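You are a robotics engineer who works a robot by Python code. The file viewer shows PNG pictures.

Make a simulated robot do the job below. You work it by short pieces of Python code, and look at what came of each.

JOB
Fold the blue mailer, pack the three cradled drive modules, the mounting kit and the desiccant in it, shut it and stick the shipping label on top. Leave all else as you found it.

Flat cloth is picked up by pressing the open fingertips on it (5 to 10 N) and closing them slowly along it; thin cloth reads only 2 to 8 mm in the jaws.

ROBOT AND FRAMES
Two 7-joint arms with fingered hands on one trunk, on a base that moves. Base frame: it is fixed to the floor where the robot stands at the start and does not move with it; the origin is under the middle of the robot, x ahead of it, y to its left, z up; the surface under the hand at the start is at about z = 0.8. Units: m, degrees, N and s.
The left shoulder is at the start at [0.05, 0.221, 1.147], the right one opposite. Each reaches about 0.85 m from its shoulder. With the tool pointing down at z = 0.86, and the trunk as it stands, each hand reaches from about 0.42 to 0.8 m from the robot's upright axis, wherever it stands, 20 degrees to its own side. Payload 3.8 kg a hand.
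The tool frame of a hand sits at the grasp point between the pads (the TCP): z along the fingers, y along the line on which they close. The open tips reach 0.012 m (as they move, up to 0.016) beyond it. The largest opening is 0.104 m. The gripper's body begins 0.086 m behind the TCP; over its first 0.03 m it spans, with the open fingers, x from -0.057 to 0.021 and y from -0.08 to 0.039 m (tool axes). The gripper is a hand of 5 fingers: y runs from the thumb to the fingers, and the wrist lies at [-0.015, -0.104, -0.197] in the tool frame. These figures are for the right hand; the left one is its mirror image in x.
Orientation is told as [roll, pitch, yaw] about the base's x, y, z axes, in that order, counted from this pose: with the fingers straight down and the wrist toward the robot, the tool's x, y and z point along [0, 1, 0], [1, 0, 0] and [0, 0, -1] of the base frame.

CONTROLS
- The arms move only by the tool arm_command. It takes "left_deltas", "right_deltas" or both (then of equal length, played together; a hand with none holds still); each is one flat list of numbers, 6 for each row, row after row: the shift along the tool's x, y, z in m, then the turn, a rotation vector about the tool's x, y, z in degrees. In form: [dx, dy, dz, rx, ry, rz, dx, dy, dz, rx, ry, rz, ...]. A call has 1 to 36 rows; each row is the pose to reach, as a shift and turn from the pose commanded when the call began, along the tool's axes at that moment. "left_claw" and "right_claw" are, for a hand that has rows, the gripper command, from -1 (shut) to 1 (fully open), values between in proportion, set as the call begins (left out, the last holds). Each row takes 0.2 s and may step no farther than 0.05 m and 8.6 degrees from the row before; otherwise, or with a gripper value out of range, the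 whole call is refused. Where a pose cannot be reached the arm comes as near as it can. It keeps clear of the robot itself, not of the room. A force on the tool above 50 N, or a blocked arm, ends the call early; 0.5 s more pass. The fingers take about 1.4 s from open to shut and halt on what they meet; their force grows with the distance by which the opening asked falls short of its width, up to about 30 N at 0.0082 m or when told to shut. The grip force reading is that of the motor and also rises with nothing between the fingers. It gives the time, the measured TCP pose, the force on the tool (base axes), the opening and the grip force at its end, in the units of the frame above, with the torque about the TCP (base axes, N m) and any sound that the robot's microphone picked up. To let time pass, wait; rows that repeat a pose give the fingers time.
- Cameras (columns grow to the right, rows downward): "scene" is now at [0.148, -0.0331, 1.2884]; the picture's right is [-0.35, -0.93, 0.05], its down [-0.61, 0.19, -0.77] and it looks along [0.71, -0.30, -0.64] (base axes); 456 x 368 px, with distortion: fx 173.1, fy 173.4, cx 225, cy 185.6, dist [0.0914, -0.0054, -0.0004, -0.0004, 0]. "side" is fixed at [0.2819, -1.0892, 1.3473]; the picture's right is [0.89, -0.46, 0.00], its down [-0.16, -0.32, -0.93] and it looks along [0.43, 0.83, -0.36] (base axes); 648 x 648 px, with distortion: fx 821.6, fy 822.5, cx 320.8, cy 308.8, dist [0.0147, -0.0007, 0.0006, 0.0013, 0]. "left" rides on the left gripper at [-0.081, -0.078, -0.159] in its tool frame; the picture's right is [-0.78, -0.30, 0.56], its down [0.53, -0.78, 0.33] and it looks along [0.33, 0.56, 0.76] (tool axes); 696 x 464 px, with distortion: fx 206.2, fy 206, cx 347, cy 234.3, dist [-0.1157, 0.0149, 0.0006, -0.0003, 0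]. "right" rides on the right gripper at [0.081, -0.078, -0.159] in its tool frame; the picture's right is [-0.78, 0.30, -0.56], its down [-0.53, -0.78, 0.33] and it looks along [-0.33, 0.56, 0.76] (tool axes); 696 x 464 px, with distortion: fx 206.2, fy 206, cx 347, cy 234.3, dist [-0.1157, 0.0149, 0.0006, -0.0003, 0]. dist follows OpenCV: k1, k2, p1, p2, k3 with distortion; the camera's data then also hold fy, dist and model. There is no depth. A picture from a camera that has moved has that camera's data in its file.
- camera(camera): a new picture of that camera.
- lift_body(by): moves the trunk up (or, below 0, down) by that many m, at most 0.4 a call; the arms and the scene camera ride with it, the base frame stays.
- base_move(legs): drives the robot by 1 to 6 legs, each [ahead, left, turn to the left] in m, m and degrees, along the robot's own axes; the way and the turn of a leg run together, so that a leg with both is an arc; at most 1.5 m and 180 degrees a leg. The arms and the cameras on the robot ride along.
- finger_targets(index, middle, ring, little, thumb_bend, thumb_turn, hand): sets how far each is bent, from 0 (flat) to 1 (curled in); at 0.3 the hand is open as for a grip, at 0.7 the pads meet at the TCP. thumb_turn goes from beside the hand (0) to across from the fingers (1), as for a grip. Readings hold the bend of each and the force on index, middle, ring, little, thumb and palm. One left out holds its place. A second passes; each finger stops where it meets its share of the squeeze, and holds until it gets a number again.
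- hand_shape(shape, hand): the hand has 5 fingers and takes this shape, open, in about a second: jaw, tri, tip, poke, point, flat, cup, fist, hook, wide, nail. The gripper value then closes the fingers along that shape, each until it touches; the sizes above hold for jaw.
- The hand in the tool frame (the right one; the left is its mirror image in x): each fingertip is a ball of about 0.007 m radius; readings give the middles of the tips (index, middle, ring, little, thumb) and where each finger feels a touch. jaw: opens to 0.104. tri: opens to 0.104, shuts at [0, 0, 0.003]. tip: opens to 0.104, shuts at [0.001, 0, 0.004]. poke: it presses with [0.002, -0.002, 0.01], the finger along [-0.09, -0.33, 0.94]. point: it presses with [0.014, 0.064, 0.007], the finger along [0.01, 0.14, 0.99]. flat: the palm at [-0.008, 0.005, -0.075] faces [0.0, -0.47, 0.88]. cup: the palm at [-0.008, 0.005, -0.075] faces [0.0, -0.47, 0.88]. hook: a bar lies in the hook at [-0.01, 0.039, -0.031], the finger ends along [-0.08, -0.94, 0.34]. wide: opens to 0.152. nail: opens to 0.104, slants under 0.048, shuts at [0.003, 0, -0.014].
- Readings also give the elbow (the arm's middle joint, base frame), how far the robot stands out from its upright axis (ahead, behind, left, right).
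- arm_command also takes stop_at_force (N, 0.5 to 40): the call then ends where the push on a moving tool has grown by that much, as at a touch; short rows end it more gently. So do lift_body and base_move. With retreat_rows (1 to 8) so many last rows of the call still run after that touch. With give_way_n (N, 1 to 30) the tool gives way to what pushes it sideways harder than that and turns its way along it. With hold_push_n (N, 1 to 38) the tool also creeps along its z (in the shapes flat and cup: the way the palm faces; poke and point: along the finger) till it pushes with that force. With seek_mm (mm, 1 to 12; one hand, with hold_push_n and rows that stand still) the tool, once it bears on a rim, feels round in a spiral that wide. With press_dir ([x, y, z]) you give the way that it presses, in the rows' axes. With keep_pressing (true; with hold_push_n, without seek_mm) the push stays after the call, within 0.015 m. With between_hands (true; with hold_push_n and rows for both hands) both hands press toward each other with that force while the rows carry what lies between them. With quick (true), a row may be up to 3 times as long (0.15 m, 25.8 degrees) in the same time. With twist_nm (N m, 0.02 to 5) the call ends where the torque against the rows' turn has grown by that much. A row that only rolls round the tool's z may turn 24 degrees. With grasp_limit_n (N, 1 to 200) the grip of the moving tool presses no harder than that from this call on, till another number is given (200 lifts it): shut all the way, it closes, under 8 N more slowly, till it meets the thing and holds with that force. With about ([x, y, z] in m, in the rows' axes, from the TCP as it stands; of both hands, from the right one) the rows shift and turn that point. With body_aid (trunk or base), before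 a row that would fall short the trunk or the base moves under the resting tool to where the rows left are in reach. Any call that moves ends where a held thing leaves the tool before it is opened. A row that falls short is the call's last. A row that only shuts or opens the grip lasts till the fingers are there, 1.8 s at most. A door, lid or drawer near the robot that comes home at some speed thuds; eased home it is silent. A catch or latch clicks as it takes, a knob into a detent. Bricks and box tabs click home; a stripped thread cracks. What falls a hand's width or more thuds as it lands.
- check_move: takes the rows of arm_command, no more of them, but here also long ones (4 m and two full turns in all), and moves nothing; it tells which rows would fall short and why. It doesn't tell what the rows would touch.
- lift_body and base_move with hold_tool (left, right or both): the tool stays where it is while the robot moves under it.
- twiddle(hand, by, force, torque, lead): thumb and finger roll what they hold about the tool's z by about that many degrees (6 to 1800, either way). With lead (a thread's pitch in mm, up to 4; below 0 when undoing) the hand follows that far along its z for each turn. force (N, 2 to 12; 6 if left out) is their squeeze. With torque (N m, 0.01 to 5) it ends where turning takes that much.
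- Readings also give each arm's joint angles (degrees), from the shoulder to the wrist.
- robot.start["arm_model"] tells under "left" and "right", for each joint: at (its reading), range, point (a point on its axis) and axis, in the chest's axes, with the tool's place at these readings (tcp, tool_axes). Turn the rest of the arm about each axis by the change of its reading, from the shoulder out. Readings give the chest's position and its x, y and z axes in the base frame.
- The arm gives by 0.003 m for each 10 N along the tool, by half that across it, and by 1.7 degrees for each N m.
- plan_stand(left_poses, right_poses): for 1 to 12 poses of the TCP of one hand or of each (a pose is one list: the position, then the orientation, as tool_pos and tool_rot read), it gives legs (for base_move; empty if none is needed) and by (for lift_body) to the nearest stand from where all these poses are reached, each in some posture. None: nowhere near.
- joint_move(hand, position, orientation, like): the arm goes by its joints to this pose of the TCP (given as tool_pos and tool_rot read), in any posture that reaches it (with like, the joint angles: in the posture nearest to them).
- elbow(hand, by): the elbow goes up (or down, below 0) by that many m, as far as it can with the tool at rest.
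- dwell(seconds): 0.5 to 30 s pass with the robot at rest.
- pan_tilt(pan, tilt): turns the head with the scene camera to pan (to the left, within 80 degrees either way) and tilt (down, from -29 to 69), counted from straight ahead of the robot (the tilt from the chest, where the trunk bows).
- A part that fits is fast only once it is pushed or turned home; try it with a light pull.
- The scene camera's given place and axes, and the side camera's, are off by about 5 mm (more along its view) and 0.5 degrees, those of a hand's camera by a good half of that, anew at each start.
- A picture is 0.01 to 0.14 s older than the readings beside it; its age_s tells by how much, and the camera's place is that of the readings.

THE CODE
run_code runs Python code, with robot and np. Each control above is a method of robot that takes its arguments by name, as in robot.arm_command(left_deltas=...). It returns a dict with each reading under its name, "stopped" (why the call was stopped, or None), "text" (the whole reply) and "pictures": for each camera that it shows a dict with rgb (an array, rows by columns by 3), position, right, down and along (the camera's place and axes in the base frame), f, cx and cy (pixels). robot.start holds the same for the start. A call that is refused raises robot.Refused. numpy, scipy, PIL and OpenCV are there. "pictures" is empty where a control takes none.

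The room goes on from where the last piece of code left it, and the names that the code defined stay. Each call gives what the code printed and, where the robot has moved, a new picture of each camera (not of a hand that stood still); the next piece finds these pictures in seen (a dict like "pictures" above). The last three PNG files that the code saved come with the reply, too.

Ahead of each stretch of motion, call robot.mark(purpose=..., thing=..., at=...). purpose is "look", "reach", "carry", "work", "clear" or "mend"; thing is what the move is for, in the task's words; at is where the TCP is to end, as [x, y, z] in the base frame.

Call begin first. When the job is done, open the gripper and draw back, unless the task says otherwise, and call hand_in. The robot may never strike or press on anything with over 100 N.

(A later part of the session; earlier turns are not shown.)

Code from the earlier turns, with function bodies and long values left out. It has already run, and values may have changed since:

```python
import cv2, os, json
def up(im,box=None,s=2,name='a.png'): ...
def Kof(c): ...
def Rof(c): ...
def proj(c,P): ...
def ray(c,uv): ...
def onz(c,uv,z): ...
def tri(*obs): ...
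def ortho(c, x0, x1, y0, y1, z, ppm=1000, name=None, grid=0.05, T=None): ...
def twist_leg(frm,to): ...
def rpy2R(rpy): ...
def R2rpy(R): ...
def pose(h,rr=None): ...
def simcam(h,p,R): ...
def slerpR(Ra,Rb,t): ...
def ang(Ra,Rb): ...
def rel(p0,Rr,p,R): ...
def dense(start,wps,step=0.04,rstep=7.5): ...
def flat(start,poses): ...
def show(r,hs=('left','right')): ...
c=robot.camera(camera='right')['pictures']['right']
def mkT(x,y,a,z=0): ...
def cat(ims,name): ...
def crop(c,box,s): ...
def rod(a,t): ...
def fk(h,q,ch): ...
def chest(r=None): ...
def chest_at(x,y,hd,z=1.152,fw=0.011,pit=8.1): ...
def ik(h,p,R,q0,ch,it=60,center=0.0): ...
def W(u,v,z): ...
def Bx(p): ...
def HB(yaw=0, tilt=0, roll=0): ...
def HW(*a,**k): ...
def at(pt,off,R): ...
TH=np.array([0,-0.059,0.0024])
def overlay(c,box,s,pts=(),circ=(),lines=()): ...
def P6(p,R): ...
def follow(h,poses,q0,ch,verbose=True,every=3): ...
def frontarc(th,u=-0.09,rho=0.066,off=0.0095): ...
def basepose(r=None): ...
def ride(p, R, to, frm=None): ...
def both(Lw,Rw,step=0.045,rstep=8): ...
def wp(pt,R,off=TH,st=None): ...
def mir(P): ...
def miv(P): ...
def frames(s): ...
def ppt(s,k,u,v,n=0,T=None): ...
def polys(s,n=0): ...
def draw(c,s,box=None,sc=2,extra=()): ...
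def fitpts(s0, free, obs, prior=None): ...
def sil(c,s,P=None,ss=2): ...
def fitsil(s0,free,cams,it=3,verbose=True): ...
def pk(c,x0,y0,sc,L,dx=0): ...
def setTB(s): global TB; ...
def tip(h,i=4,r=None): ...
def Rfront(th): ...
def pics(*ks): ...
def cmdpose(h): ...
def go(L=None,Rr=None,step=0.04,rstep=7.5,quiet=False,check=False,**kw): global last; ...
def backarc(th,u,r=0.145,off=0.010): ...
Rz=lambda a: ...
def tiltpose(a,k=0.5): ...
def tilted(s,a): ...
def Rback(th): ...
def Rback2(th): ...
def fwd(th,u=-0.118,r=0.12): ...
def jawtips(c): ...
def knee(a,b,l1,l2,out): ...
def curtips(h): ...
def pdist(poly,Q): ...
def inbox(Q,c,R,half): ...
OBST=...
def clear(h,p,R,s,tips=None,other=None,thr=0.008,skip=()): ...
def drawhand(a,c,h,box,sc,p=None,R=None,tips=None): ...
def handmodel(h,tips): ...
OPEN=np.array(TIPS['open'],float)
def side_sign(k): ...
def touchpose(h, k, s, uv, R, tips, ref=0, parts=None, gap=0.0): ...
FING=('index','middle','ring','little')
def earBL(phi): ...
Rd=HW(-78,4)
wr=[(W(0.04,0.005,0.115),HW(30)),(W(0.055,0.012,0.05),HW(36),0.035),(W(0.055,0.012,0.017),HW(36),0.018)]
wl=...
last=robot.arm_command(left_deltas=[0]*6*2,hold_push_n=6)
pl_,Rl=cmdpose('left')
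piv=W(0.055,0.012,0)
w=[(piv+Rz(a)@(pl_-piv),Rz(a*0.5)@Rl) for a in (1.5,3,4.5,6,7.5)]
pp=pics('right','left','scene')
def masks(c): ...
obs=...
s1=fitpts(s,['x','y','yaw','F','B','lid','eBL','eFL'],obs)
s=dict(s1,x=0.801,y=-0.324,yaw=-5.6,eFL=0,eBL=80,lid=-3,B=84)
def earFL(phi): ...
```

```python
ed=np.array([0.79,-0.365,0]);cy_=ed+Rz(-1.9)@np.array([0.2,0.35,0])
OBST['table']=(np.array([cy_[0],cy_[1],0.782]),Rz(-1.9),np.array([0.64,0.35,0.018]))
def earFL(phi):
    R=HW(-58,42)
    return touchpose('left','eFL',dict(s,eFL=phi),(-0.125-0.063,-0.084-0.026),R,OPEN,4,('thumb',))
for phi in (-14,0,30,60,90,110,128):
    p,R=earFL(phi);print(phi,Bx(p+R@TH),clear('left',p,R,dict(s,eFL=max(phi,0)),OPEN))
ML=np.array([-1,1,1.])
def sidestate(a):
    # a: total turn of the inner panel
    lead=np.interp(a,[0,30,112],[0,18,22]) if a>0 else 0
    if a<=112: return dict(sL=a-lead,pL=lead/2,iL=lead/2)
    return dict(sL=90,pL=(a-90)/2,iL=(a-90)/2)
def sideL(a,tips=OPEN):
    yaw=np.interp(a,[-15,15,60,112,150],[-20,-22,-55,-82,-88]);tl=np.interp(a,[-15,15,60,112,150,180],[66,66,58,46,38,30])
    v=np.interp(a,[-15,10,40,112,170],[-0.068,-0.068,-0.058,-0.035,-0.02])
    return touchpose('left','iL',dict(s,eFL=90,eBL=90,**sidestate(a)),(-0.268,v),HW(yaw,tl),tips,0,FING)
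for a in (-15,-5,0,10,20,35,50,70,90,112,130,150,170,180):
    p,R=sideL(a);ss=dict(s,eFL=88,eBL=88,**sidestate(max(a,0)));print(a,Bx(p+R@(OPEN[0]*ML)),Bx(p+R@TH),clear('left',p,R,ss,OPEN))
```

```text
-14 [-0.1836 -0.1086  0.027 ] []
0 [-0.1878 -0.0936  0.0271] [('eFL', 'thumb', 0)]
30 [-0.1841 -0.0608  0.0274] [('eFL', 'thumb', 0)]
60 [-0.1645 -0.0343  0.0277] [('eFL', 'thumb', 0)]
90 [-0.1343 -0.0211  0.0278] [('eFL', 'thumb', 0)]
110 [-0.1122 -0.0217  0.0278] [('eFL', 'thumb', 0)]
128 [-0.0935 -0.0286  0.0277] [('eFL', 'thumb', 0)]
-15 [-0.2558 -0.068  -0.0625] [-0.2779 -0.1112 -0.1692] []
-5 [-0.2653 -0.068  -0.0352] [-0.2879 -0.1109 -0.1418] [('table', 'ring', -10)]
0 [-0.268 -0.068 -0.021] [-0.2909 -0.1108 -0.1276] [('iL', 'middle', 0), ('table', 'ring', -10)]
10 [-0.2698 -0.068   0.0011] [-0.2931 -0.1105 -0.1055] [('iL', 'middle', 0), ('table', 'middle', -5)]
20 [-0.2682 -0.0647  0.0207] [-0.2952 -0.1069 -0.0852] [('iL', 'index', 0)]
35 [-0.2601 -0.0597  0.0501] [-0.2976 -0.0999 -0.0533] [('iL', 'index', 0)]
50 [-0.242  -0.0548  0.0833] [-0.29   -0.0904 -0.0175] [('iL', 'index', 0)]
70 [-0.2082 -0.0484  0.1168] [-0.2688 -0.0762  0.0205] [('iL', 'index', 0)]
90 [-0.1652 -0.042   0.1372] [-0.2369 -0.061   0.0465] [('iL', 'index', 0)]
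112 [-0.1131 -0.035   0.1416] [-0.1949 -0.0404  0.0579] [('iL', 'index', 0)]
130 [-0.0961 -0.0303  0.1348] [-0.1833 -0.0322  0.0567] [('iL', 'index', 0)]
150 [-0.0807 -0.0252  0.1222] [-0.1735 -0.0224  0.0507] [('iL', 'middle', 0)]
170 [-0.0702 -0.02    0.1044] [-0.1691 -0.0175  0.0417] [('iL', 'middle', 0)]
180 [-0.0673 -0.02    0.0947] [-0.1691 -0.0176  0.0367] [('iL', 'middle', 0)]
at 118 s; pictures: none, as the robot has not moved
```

```python
def sideL(a,tips=OPEN):
    yaw=np.interp(a,[-15,12,30,60,112,150],[2,2,-15,-48,-80,-88]);tl=np.interp(a,[-15,15,60,112,150,180],[66,66,58,46,38,30])
    v=np.interp(a,[-15,12,40,112,170],[-0.0685,-0.0685,-0.058,-0.035,-0.02]);u=np.interp(a,[0,60],[-0.245,-0.268])
    return touchpose('left','iL',dict(s,eFL=90,eBL=90,**sidestate(a)),(u,v),HW(yaw,tl),tips,0,FING)
AA=(-6,0,6,12,20,35,50,70,90,112,130,150,170,180)
for a in AA:
    p,R=sideL(a);ss=dict(s,eFL=88,eBL=88,**sidestate(max(a,0)));print(a,Bx(p+R@(OPEN[0]*ML)),Bx(p+R@TH),clear('left',p,R,ss,OPEN))
Re=HW(-58,42)
w1=[wp(W(-0.285,-0.05,0.03),HW(-72,18)),wp(W(-0.27,-0.115,0.03),Re)]+[earFL(x) for x in (-14,0,30,60,90,110,128)]
print([(Bx(p+R@TH),c) for p,R in dense(pose('left'),w1[:3]) if (c:=clear('left',p,R,s,OPEN))])
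go(L=w1,check=True)
q,_,_=follow('left',dense(pose('left'),w1),last['left_joint angles'],chest(),every=4)
w2=[earFL(90),wp(W(-0.2,-0.06,0.04),Re),wp(W(-0.26,-0.16,0.0),HW(-30,58)),sideL(-6)]+[sideL(a) for a in AA[1:]]
q,_,_=follow('left',dense(w1[-1],w2),q,chest(),every=3)
```

```text
-6 [-0.2423 -0.0685 -0.0302] [-0.2466 -0.1168 -0.1369] [('table', 'middle', 3)]
0 [-0.245  -0.0685 -0.0165] [-0.2493 -0.1168 -0.1231] [('iL', 'middle', 0), ('table', 'middle', 2)]
6 [-0.2487 -0.0685 -0.007 ] [-0.253  -0.1168 -0.1137] [('iL', 'middle', 0), ('table', 'middle', 2)]
12 [-0.2514 -0.0685  0.003 ] [-0.2557 -0.1168 -0.1037] [('iL', 'middle', 0), ('table', 'middle', 3)]
20 [-0.2543 -0.0655  0.014 ] [-0.2651 -0.1145 -0.0919] [('iL', 'index', 0), ('table', 'middle', 8)]
35 [-0.254  -0.0599  0.0422] [-0.2787 -0.109  -0.0613] [('iL', 'index', 0)]
50 [-0.2395 -0.0548  0.0804] [-0.2801 -0.0986 -0.0204] [('iL', 'index', 0)]
70 [-0.2082 -0.0484  0.1168] [-0.2656 -0.0825  0.0205] [('iL', 'index', 0)]
90 [-0.1652 -0.042   0.1372] [-0.2354 -0.0661  0.0465] [('iL', 'index', 0)]
112 [-0.1131 -0.035   0.1416] [-0.1946 -0.0433  0.0579] [('iL', 'index', 0)]
130 [-0.0961 -0.0303  0.1348] [-0.1833 -0.0338  0.0567] [('iL', 'index', 0)]
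150 [-0.0807 -0.0252  0.1222] [-0.1735 -0.0224  0.0507] [('iL', 'middle', 0)]
170 [-0.0702 -0.02    0.1044] [-0.1691 -0.0175  0.0417] [('iL', 'middle', 0)]
180 [-0.0673 -0.02    0.0947] [-0.1691 -0.0176  0.0367] [('iL', 'middle', 0)]
[(array([-0.2759, -0.0355,  0.014 ]), [('iL', 'thumb', 3), ('table', 'thumb', 6)])]
CHECK 16 rows: every row is in reach
left fingertips at the last pose, as now bent (base frame): [[0.785, -0.31, 0.907], [0.779, -0.295, 0.907], [0.77, -0.281, 0.91], [0.75, -0.273, 0.922], [0.703, -0.345, 0.828]]
    0 [   7.   26.    5.  119. -113.   89.  130.] e 0.0 0.0 dq 5 elb [-0.42 -0.34  0.08] wr [-0.35 -0.04  0.21]
    4 [-13.  13.  24. 130. -99.  81. 120.] e 0.0 0.0 dq 6 elb [-0.38 -0.44  0.07] wr [-0.41 -0.13  0.18]
    8 [-24.  -3.  20. 137. -99.  71. 111.] e 0.0 0.0 dq 6 elb [-0.31 -0.51  0.08] wr [-0.36 -0.19  0.15]
    12 [  -8.   -2.   10.  127. -111.   68.  118.] e 0.0 0.0 dq 5 elb [-0.3  -0.43  0.06] wr [-0.31 -0.11  0.15]
    15 [  -6.   -6.   -1.  125. -122.   62.  121.] e 0.0 0.0 dq 3 elb [-0.27 -0.42  0.06] wr [-0.24 -0.1   0.15]
    0 [  -6.   -5.    2.  125. -119.   63.  120.] e 0.0 0.0 dq 3 elb [-0.28 -0.42  0.06] wr [-0.26 -0.1   0.15]
    3 [ -13.   -0.   16.  132. -105.   71.  118.] e 0.0 0.0 dq 6 elb [-0.31 -0.45  0.06] wr [-0.35 -0.14  0.16]
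    6 [-36. -15.  24. 138. -87.  61.  92.] e 0.0 0.0 dq 10 elb [-0.25 -0.56  0.12] wr [-0.37 -0.25  0.1 ]
    9 [-48. -21.  20. 129. -59.  53.  59.] e 0.0 0.1 dq 12 elb [-0.23 -0.6   0.17] wr [-0.35 -0.33  0.03]
    12 [-41. -21.  12. 108. -29.  49.  20.] e 0.0 0.0 dq 13 elb [-0.22 -0.57  0.14] wr [-0.28 -0.32 -0.06]
    15 [-39. -21.  10. 105. -19.  49.   9.] e 0.0 0.0 dq 2 elb [-0.22 -0.57  0.14] wr [-0.26 -0.32 -0.07]
    18 [-40. -19.  13. 111. -31.  46.  25.] e 0.0 0.0 dq 7 elb [-0.23 -0.57  0.14] wr [-0.3  -0.31 -0.05]
    21 [-41.  -7.  17. 118. -42.  44.  47.] e 0.0 0.0 dq 6 elb [-0.29 -0.58  0.13] wr [-0.36 -0.29 -0.01]
    24 [-40.  11.  19. 123. -45.  44.  64.] e 0.0 0.0 dq 6 elb [-0.38 -0.56  0.14] wr [-0.41 -0.25  0.04]
    27 [-36.  31.  19. 125. -46.  45.  80.] e 0.0 0.0 dq 6 elb [-0.47 -0.5   0.15] wr [-0.43 -0.18  0.1 ]
    30 [-16.  52.   4. 122. -48.  45.  94.] e 0.0 0.0 dq 10 elb [-0.53 -0.39  0.17] wr [-0.39 -0.09  0.15]
    33 [ 19.  55. -24. 111. -58.  53. 107.] e 0.0 0.0 dq 10 elb [-0.52 -0.29  0.18] wr [-0.33 -0.01  0.18]
    35 [ 27.  55. -32. 111. -68.  52. 115.] e 0.0 0.0 dq 3 elb [-0.51 -0.27  0.18] wr [-0.31 -0.01  0.19]
at 118 s; pictures: scene, side
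```

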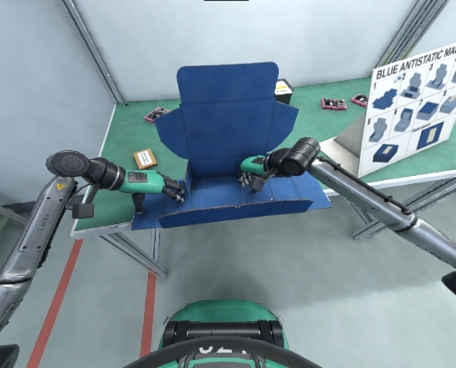

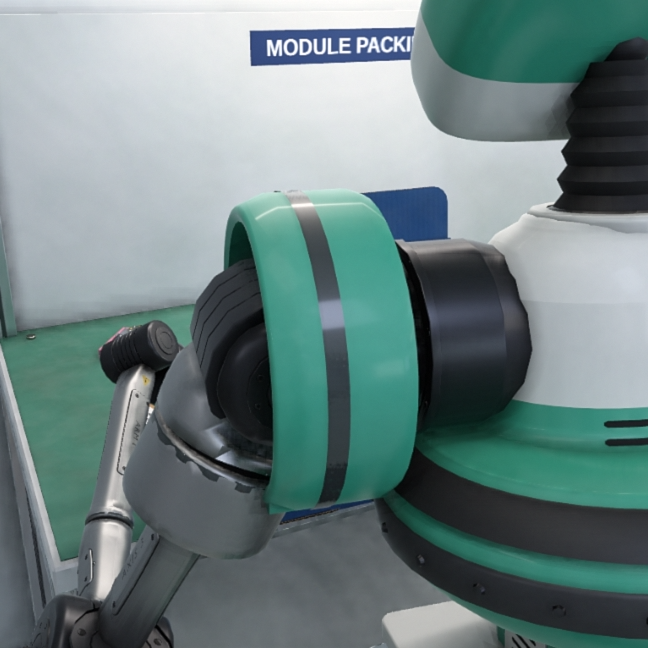

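```python
robot.mark(purpose="work",thing="front left ear of the blue mailer",at=list(earFL(128)[0]))
last=robot.arm_command(right_deltas=[0]*6*2,hold_push_n=15,keep_pressing=True)
tb=Bx(tip('left'))
w1=[wp(W(tb[0],tb[1],0.025),HW(-76,8),TH,0.012),wp(W(-0.275,-0.07,0.032),HW(-70,22)),wp(W(-0.25,-0.118,0.03),Re)]+[earFL(x)+(0.025,) for x in (-14,0,22,45,68,90,110,129)]
print([(Bx(p+R@TH),c) for p,R in dense(pose('left'),w1[:4]) if (c:=clear('left',p,R,s,OPEN))])
r=go(L=w1);show(r,['right']);print(last.get('left_touch'))
pp=pics('right','left','scene')
draw(pp[0],dict(s,eFL=129)).save('b.png')
w=[earFL(x)+(0.025,) for x in (110,90,70)]+[wp(W(-0.22,-0.075,0.03),HW(-52,46))]
robot.mark(purpose="clear",thing="front left ear of the blue mailer",at=list(w[-1][0]))
r=go(L=w)
pp=pics('right','left','scene')
draw(pp[0],dict(s,eFL=85)).save('c.png')
```

```text
[(array([-0.2715, -0.0288,  0.0159]), [('iL', 'thumb', 5)])]
t 124.4 stopped: None  []
  left [0.7445, -0.3246, 0.8703] [-0.1, -42.3, 26.6] F [-1.4, 0.5, -0.2] open 0.0952 ff [0.0, 0.0, 0.1, 0.1, 0.9, 0.0] q [-4.6, 12.0, -8.7, 125.4, -117.5, 47.2, 131.3]
t 124.4 stopped: None  []
  right [0.8552, -0.3107, 0.8148] [-0.1, -0.1, 117.4] F [0.8, -0.9, 15.5] open 0.0207 ff [5.7, 0.0, 0.0, 0.0, 9.7, 0.0] q [40.3, 40.9, -46.6, 113.8, 44.1, -66.7, 12.8]
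[None, None, None, None, [-0.008, -0.0547, 0.003]]
t 126.3 stopped: None  []
  left [0.6077, -0.3563, 0.8737] [-0.1, -46.3, 32.8] F [-0.1, -0.2, -0.1] open 0.1021 ff [0.1, 0.0, 0.1, 0.0, 0.0, 0.0] q [-26.6, 14.6, 15.2, 133.7, -88.6, 48.5, 111.4]
at 126 s; pictures: scene, left, side, b.png, c.png
```

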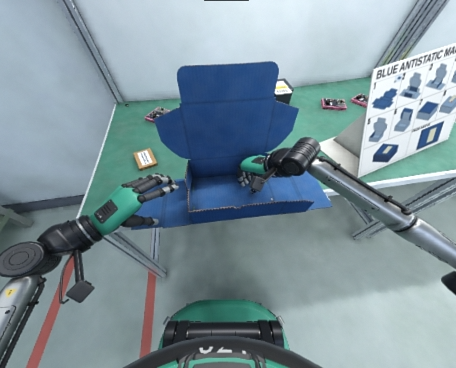

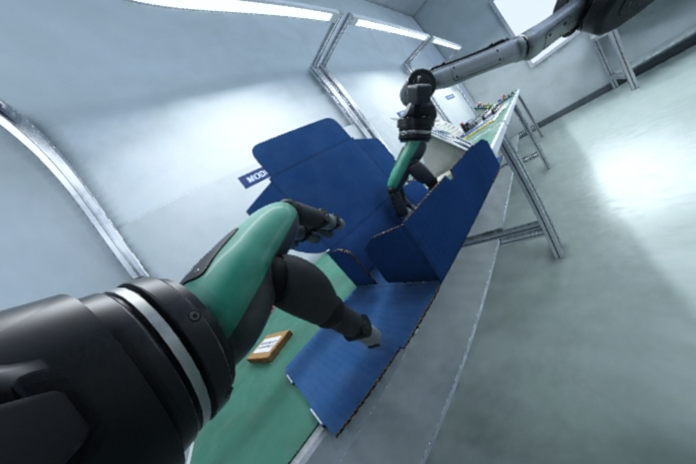

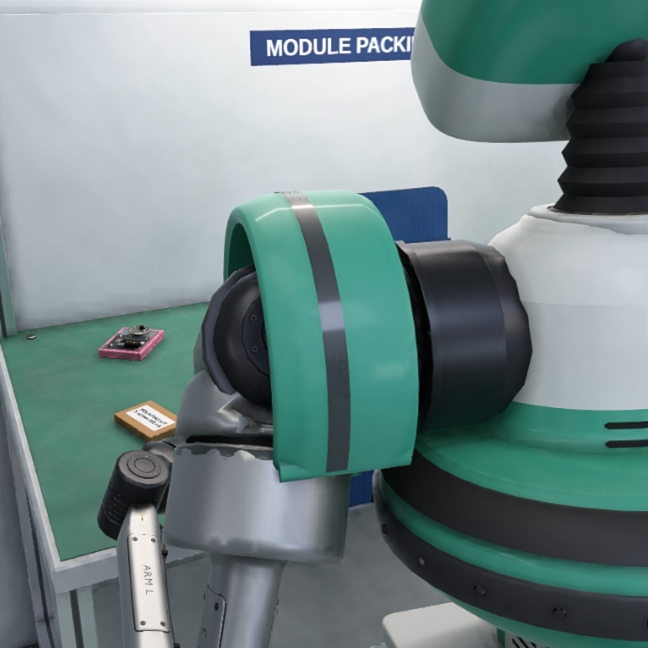

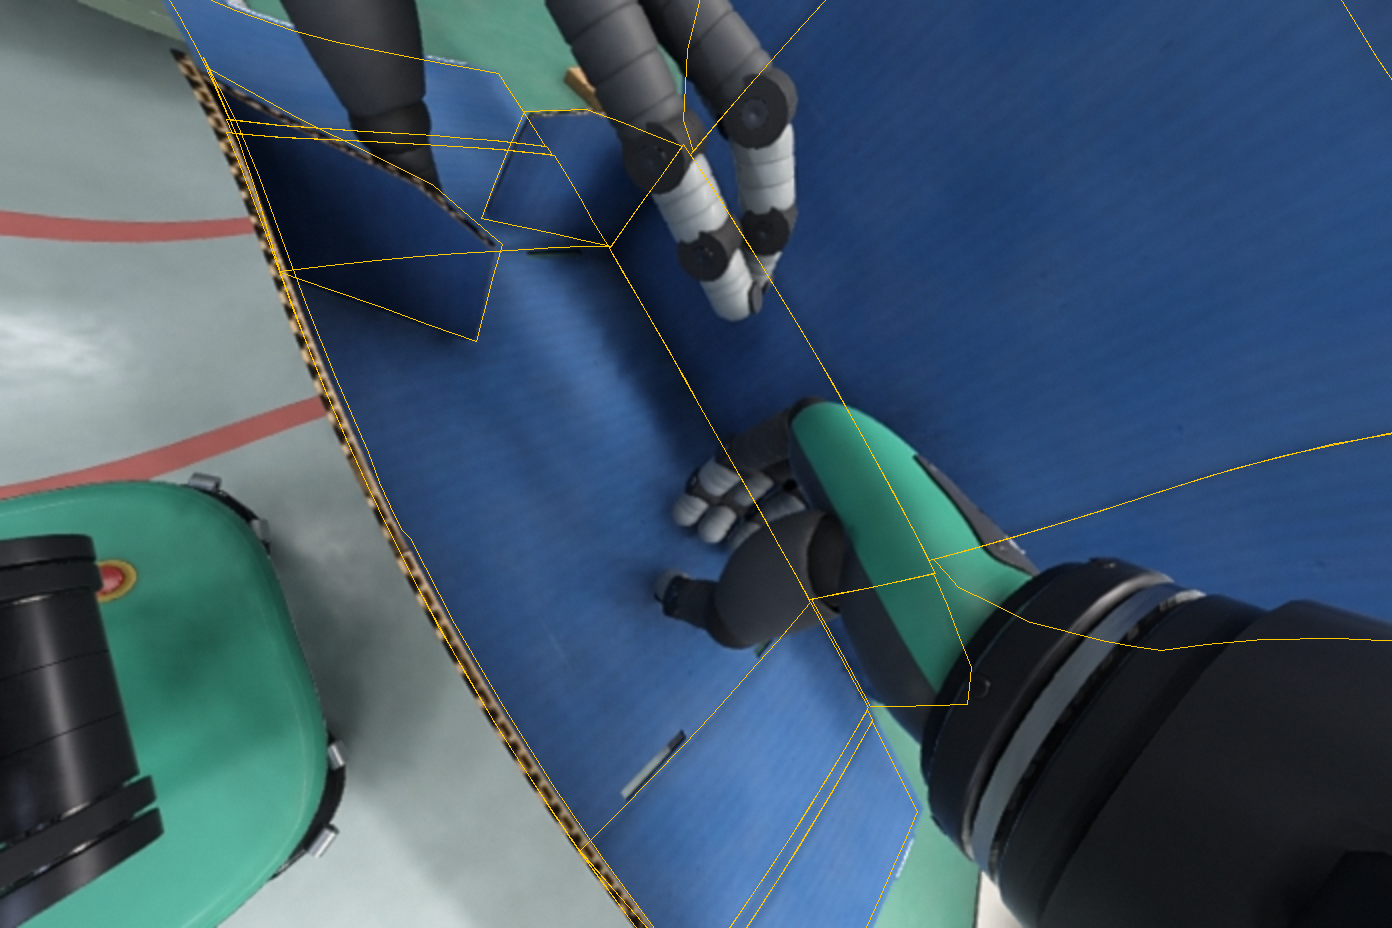

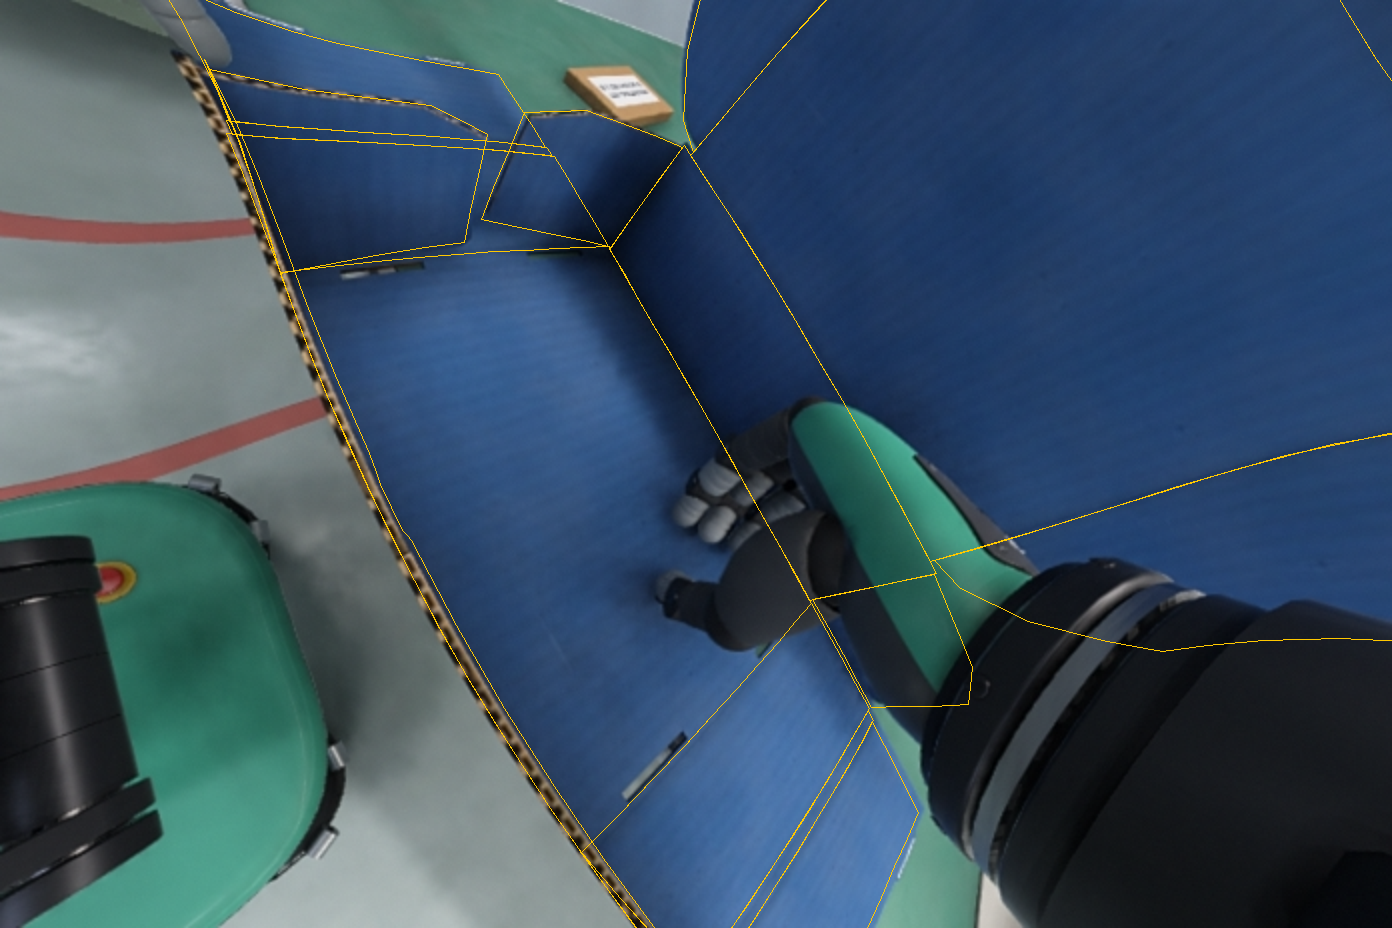

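```python
s.update(eFL=85,F=88.5)
IX=OPEN[0]*ML
R0s=HW(2,66)
w2=[wp(W(-0.22,-0.10,0.07),HW(-25,56),IX),wp(W(-0.245,-0.112,0.01),HW(-6,64),IX),wp(W(-0.245,-0.1,-0.03),R0s,IX),wp(W(-0.245,-0.078,-0.034),R0s,IX,0.02)]
print([(Bx(p+R@IX),c) for p,R in dense(pose('left'),w2) if (c:=clear('left',p,R,s,OPEN))])
robot.mark(purpose="reach",thing="left side wall of the blue mailer",at=list(w2[-1][0]))
r=go(L=w2,left_claw=1)
pp=pics('right','left','scene')
edge=[[x,-0.365-(x-0.79)*0.0332,z] for z in (0.798,) for x in np.arange(0.45,0.7,0.02)]
a=draw(pp[1],s,(250,100,550,350),4,extra=edge+[tip('left',i) for i in range(4)]);a.save('c.png')
print([Bx(tip('left',i)) for i in range(4)],[Bx(e) for e in edge[3:8]])
```

```text
[]
CHECK 11 rows: left hand would fall short: row 9, 10, 11 (row 9: the arm would meet the robot's body; short by 0.025 m and 5.0 degrees; the last pose is in reach with the trunk moved by -0.15 m; with body_aid the robot looks for a place from which the rows are in reach)
left fingertips at the last pose, as now bent (base frame): [[0.549, -0.378, 0.766], [0.532, -0.375, 0.767], [0.516, -0.378, 0.769], [0.498, -0.395, 0.774], [0.539, -0.427, 0.659]]
Traceback (most recent call last):
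  File "code62", line 8, in <module>
    r=go(L=w2,left_claw=1)
  File "code27", line 19, in go
    raise RuntimeError('not in reach')
RuntimeError: not in reach
at 126 s; pictures: scene, side
```

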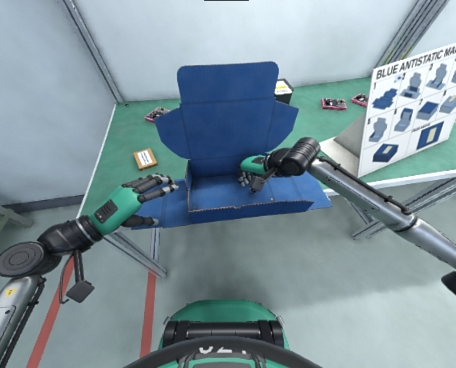

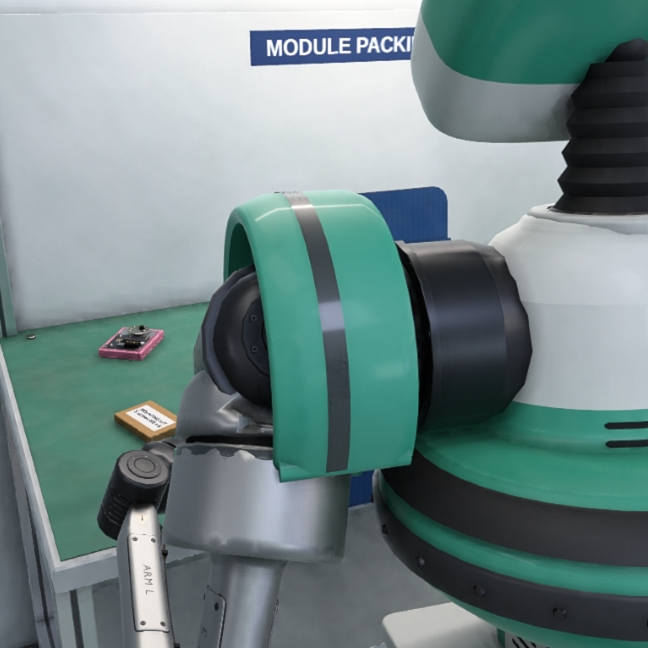

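```python
for yaw,tl in ((-10,62),(-15,62),(-20,62),(-25,62),(-15,55),(-20,70)):
    R0s=HW(yaw,tl)
    w2=[wp(W(-0.22,-0.10,0.07),HW(-35,54),IX),wp(W(-0.235,-0.115,0.01),R0s,IX),wp(W(-0.235,-0.1,-0.03),R0s,IX),wp(W(-0.235,-0.075,-0.03),R0s,IX,0.02)]
    ck=robot.check_move(left_deltas=flat(cmdpose('left'),dense(cmdpose('left'),w2)))['text'];print(yaw,tl,ck[:130].replace('\n',' '))
    p,R=w2[-1][:2];print('    ',[Bx(p+R@(OPEN[i]*ML)).round(3).tolist() for i in range(4)])
print([Bx([x,-0.365-(x-0.79)*0.0332,0.8]).round(3).tolist() for x in (0.5,0.54,0.58)])
```

```text
-10 62 every row is in reach left fingertips at the last pose, as now bent (base frame): [[0.559, -0.376, 0.77], [0.543, -0.37, 0.771], [
     [[-0.235, -0.075, -0.03], [-0.252, -0.071, -0.03], [-0.269, -0.071, -0.027], [-0.287, -0.086, -0.021]]
-15 62 every row is in reach left fingertips at the last pose, as now bent (base frame): [[0.559, -0.376, 0.77], [0.543, -0.369, 0.771], 
     [[-0.235, -0.075, -0.03], [-0.251, -0.069, -0.03], [-0.268, -0.068, -0.027], [-0.287, -0.082, -0.021]]
-20 62 every row is in reach left fingertips at the last pose, as now bent (base frame): [[0.559, -0.376, 0.77], [0.544, -0.367, 0.77], [
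     [[-0.235, -0.075, -0.03], [-0.251, -0.068, -0.03], [-0.268, -0.065, -0.027], [-0.288, -0.077, -0.021]]
-25 62 every row is in reach left fingertips at the last pose, as now bent (base frame): [[0.559, -0.376, 0.77], [0.545, -0.366, 0.77], [
     [[-0.235, -0.075, -0.03], [-0.25, -0.067, -0.03], [-0.267, -0.062, -0.027], [-0.288, -0.072, -0.021]]
-15 55 every row is in reach left fingertips at the last pose, as now bent (base frame): [[0.559, -0.376, 0.77], [0.543, -0.369, 0.77], [
     [[-0.235, -0.075, -0.03], [-0.251, -0.069, -0.03], [-0.268, -0.067, -0.027], [-0.287, -0.08, -0.018]]
-20 70 every row is in reach left fingertips at the last pose, as now bent (base frame): [[0.559, -0.376, 0.77], [0.544, -0.367, 0.771], 
     [[-0.235, -0.075, -0.03], [-0.251, -0.068, -0.029], [-0.268, -0.065, -0.027], [-0.288, -0.078, -0.023]]
[[-0.297, -0.061, 0.0], [-0.257, -0.058, 0.0], [-0.217, -0.055, 0.0]]
at 126 s; pictures: scene, side
```

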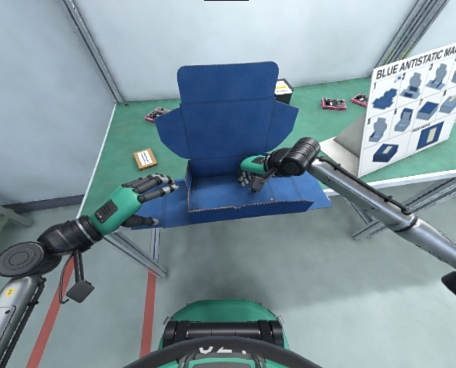

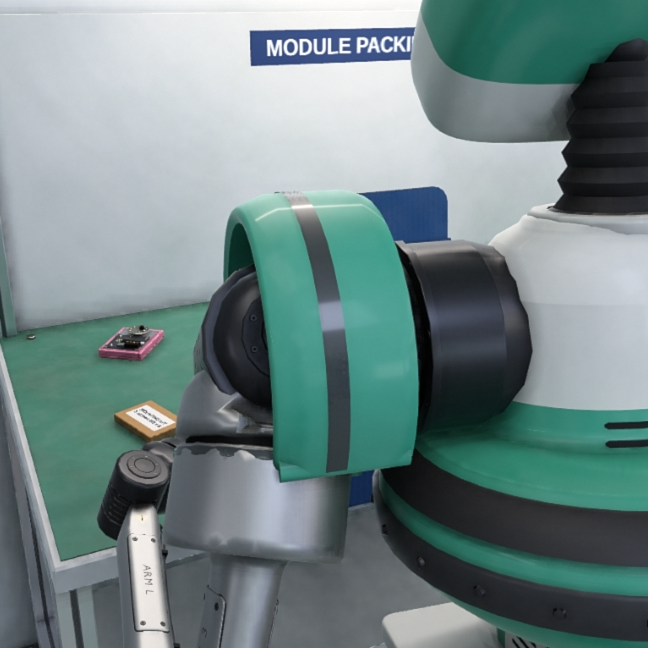

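```python
MD=OPEN[1]*ML
for yaw,tl in ((-10,70),(-12,68),(-10,65),(-10,62)):
    R0s=HW(yaw,tl)
    w2=[wp(W(-0.23,-0.095,0.07),HW(-35,56),MD),wp(W(-0.25,-0.11,0.012),R0s,MD),wp(W(-0.252,-0.097,-0.026),R0s,MD),wp(W(-0.252,-0.074,-0.028),R0s,MD,0.02)]
    if go(L=w2,check=True): break
print(yaw,tl,[(Bx(p+R@IX),c) for p,R in dense(pose('left'),w2) if (c:=clear('left',p,R,s,OPEN))])
robot.mark(purpose="reach",thing="left side wall of the blue mailer",at=list(w2[-1][0]))
r=go(L=w2,left_claw=1)
pp=pics('right','left','scene')
edge=[[x,-0.365-(x-0.79)*0.0332,z] for z in (0.798,) for x in np.arange(0.45,0.7,0.02)]
a=draw(pp[1],s,(250,100,550,350),4,extra=edge+[tip('left',i) for i in range(4)]);a.save('c.png')
print([Bx(tip('left',i)) for i in range(4)])
```

```text
CHECK 11 rows: every row is in reach
left fingertips at the last pose, as now bent (base frame): [[0.558, -0.379, 0.771], [0.542, -0.373, 0.772], [0.526, -0.372, 0.774], [0.505, -0.386, 0.778], [0.541, -0.417, 0.661]]
-10 70 []
t 131.4 stopped: None  []
  left [0.5466, -0.4002, 0.7164] [-0.7, -69.9, 74.5] F [-0.2, -0.1, -0.3] open 0.1021 ff [0.1, 0.1, 0.0, 0.0, 0.1, 0.1] q [-34.9, 13.3, -8.9, 95.8, 15.2, 56.3, -8.5]
[array([-0.2363, -0.0788, -0.0306]), array([-0.2526, -0.0743, -0.0295]), array([-0.2679, -0.0757, -0.0265]), array([-0.2887, -0.0911, -0.0234])]
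at 131 s; pictures: scene, left, side, c.png
```

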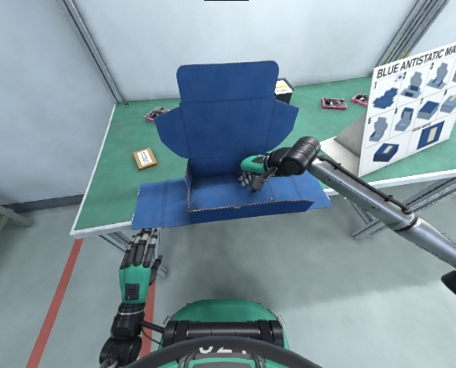

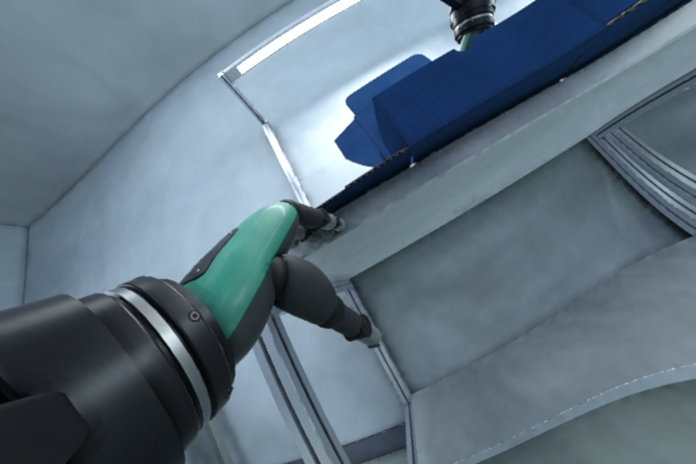

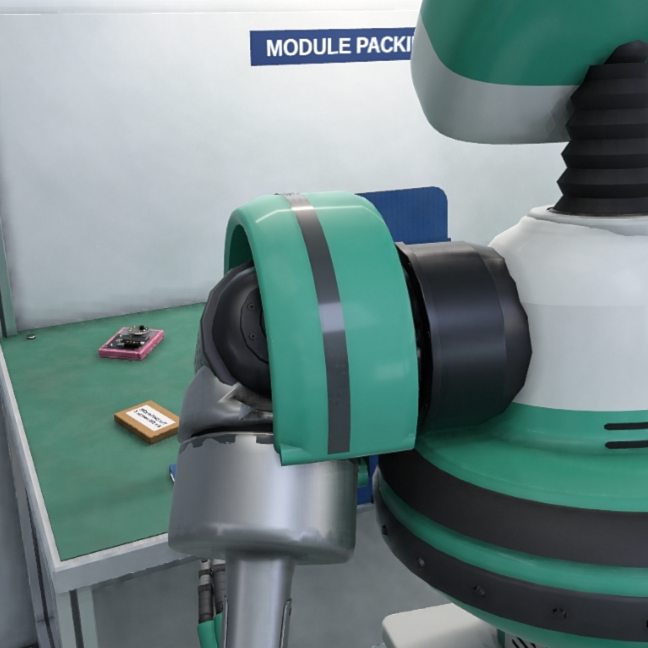

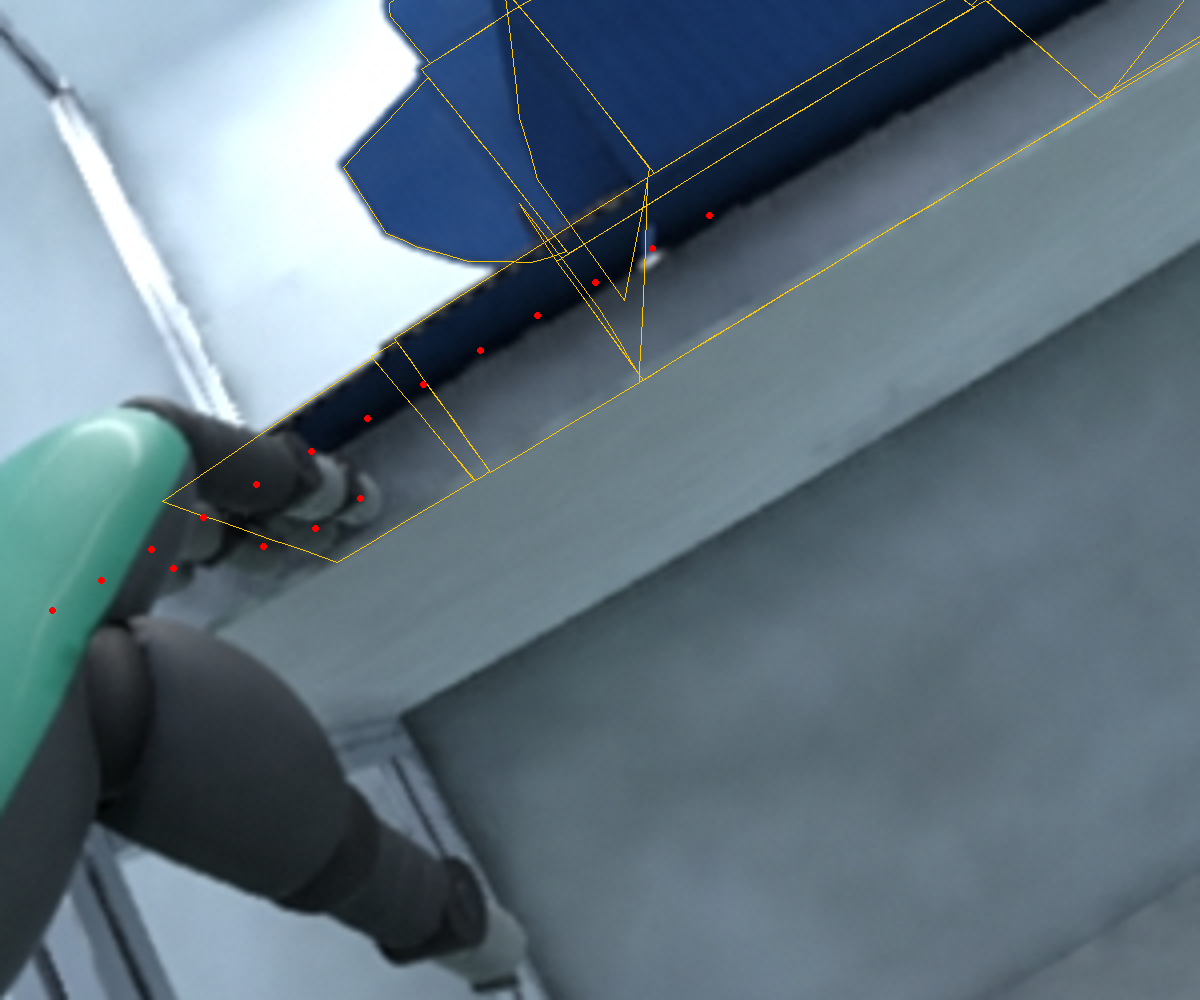

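```python
def sideL(a,tips=OPEN):
    yaw=np.interp(a,[-15,14,30,60,112,150],[-10,-10,-20,-48,-80,-88]);tl=np.interp(a,[-15,15,60,112,150,180],[70,70,60,46,38,30])
    v=np.interp(a,[-15,12,22,40,112,170],[-0.0695,-0.069,-0.058,-0.045,-0.018,-0.008]);u=np.interp(a,[0,60],[-0.252,-0.268])
    return touchpose('left','iL',dict(s,eFL=90,eBL=90,**sidestate(a)),(u,v),HW(yaw,tl),tips,1,FING)
AA=(-3,2,8,14,22,33,45,58)
for a in AA:
    p,R=sideL(a);ss=dict(s,eFL=88,eBL=88,**sidestate(max(a,0)));print(a,Bx(p+R@MD),Bx(p+R@TH),clear('left',p,R,ss,OPEN))
w=[sideL(a)+(0.018,) for a in AA]
robot.mark(purpose="work",thing="left side wall of the blue mailer",at=list(sideL(112)[0]))
r=go(L=w);show(r,['right']);print(last.get('left_touch'))
pp=pics('right','left','scene')
s2=fitsil(dict(s,**sidestate(58)),['x','y','yaw','sL','pL','iL'],pp)
draw(pp[0],s2).save('b.png');draw(pp[1],s2).save('c.png')
```

```text
-3 [-0.251  -0.0693 -0.02  ] [-0.2475 -0.1124 -0.1304] [('iL', 'middle', 5), ('table', 'ring', 4)]
2 [-0.253  -0.0692 -0.0108] [-0.2495 -0.1123 -0.1212] [('iL', 'middle', 0), ('table', 'ring', 4)]
8 [-0.2556 -0.0691 -0.0021] [-0.252  -0.1122 -0.1124] [('iL', 'middle', 0), ('table', 'ring', 3)]
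14 [-0.2577 -0.0668  0.0056] [-0.2542 -0.1099 -0.1047] [('iL', 'middle', 0), ('table', 'middle', 3)]
22 [-0.2606 -0.058   0.0145] [-0.2616 -0.1042 -0.0946] [('iL', 'middle', 0), ('table', 'middle', 8)]
33 [-0.2611 -0.0501  0.0333] [-0.2701 -0.0999 -0.0739] [('iL', 'index', 0)]
45 [-0.2521 -0.0431  0.0641] [-0.2734 -0.0944 -0.0406] [('iL', 'index', 0)]
58 [-0.2368 -0.0382  0.0931] [-0.2721 -0.0875 -0.0087] [('iL', 'index', 0)]
t 134.1 stopped: None  []
  left [0.5431, -0.3655, 0.8445] [0.1, -60.5, 38.3] F [-1.1, -0.8, -1.4] open 0.1032 ff [1.3, 0.1, 0.0, 0.0, 0.0, 0.0] q [-46.8, 56.4, 7.1, 120.8, 18.6, 39.0, 19.6]
t 134.1 stopped: None  []
  right [0.8529, -0.3116, 0.8143] [0.0, 0.1, 117.3] F [-0.1, -0.2, 14.0] open 0.021 ff [2.0, 0.0, 0.0, 0.0, 12.0, 0.1] q [40.5, 40.9, -46.7, 113.9, 44.2, -67.1, 12.8]
[[-0.0089, 0.0639, 0.0084], None, None, None, None]
{'x': 0.7984, 'y': -0.3255, 'yaw': -5.3, 'sL': 41.6, 'pL': 3.3, 'iL': 9.7} 15.0
at 134 s; pictures: scene, left, side, b.png, c.png
```

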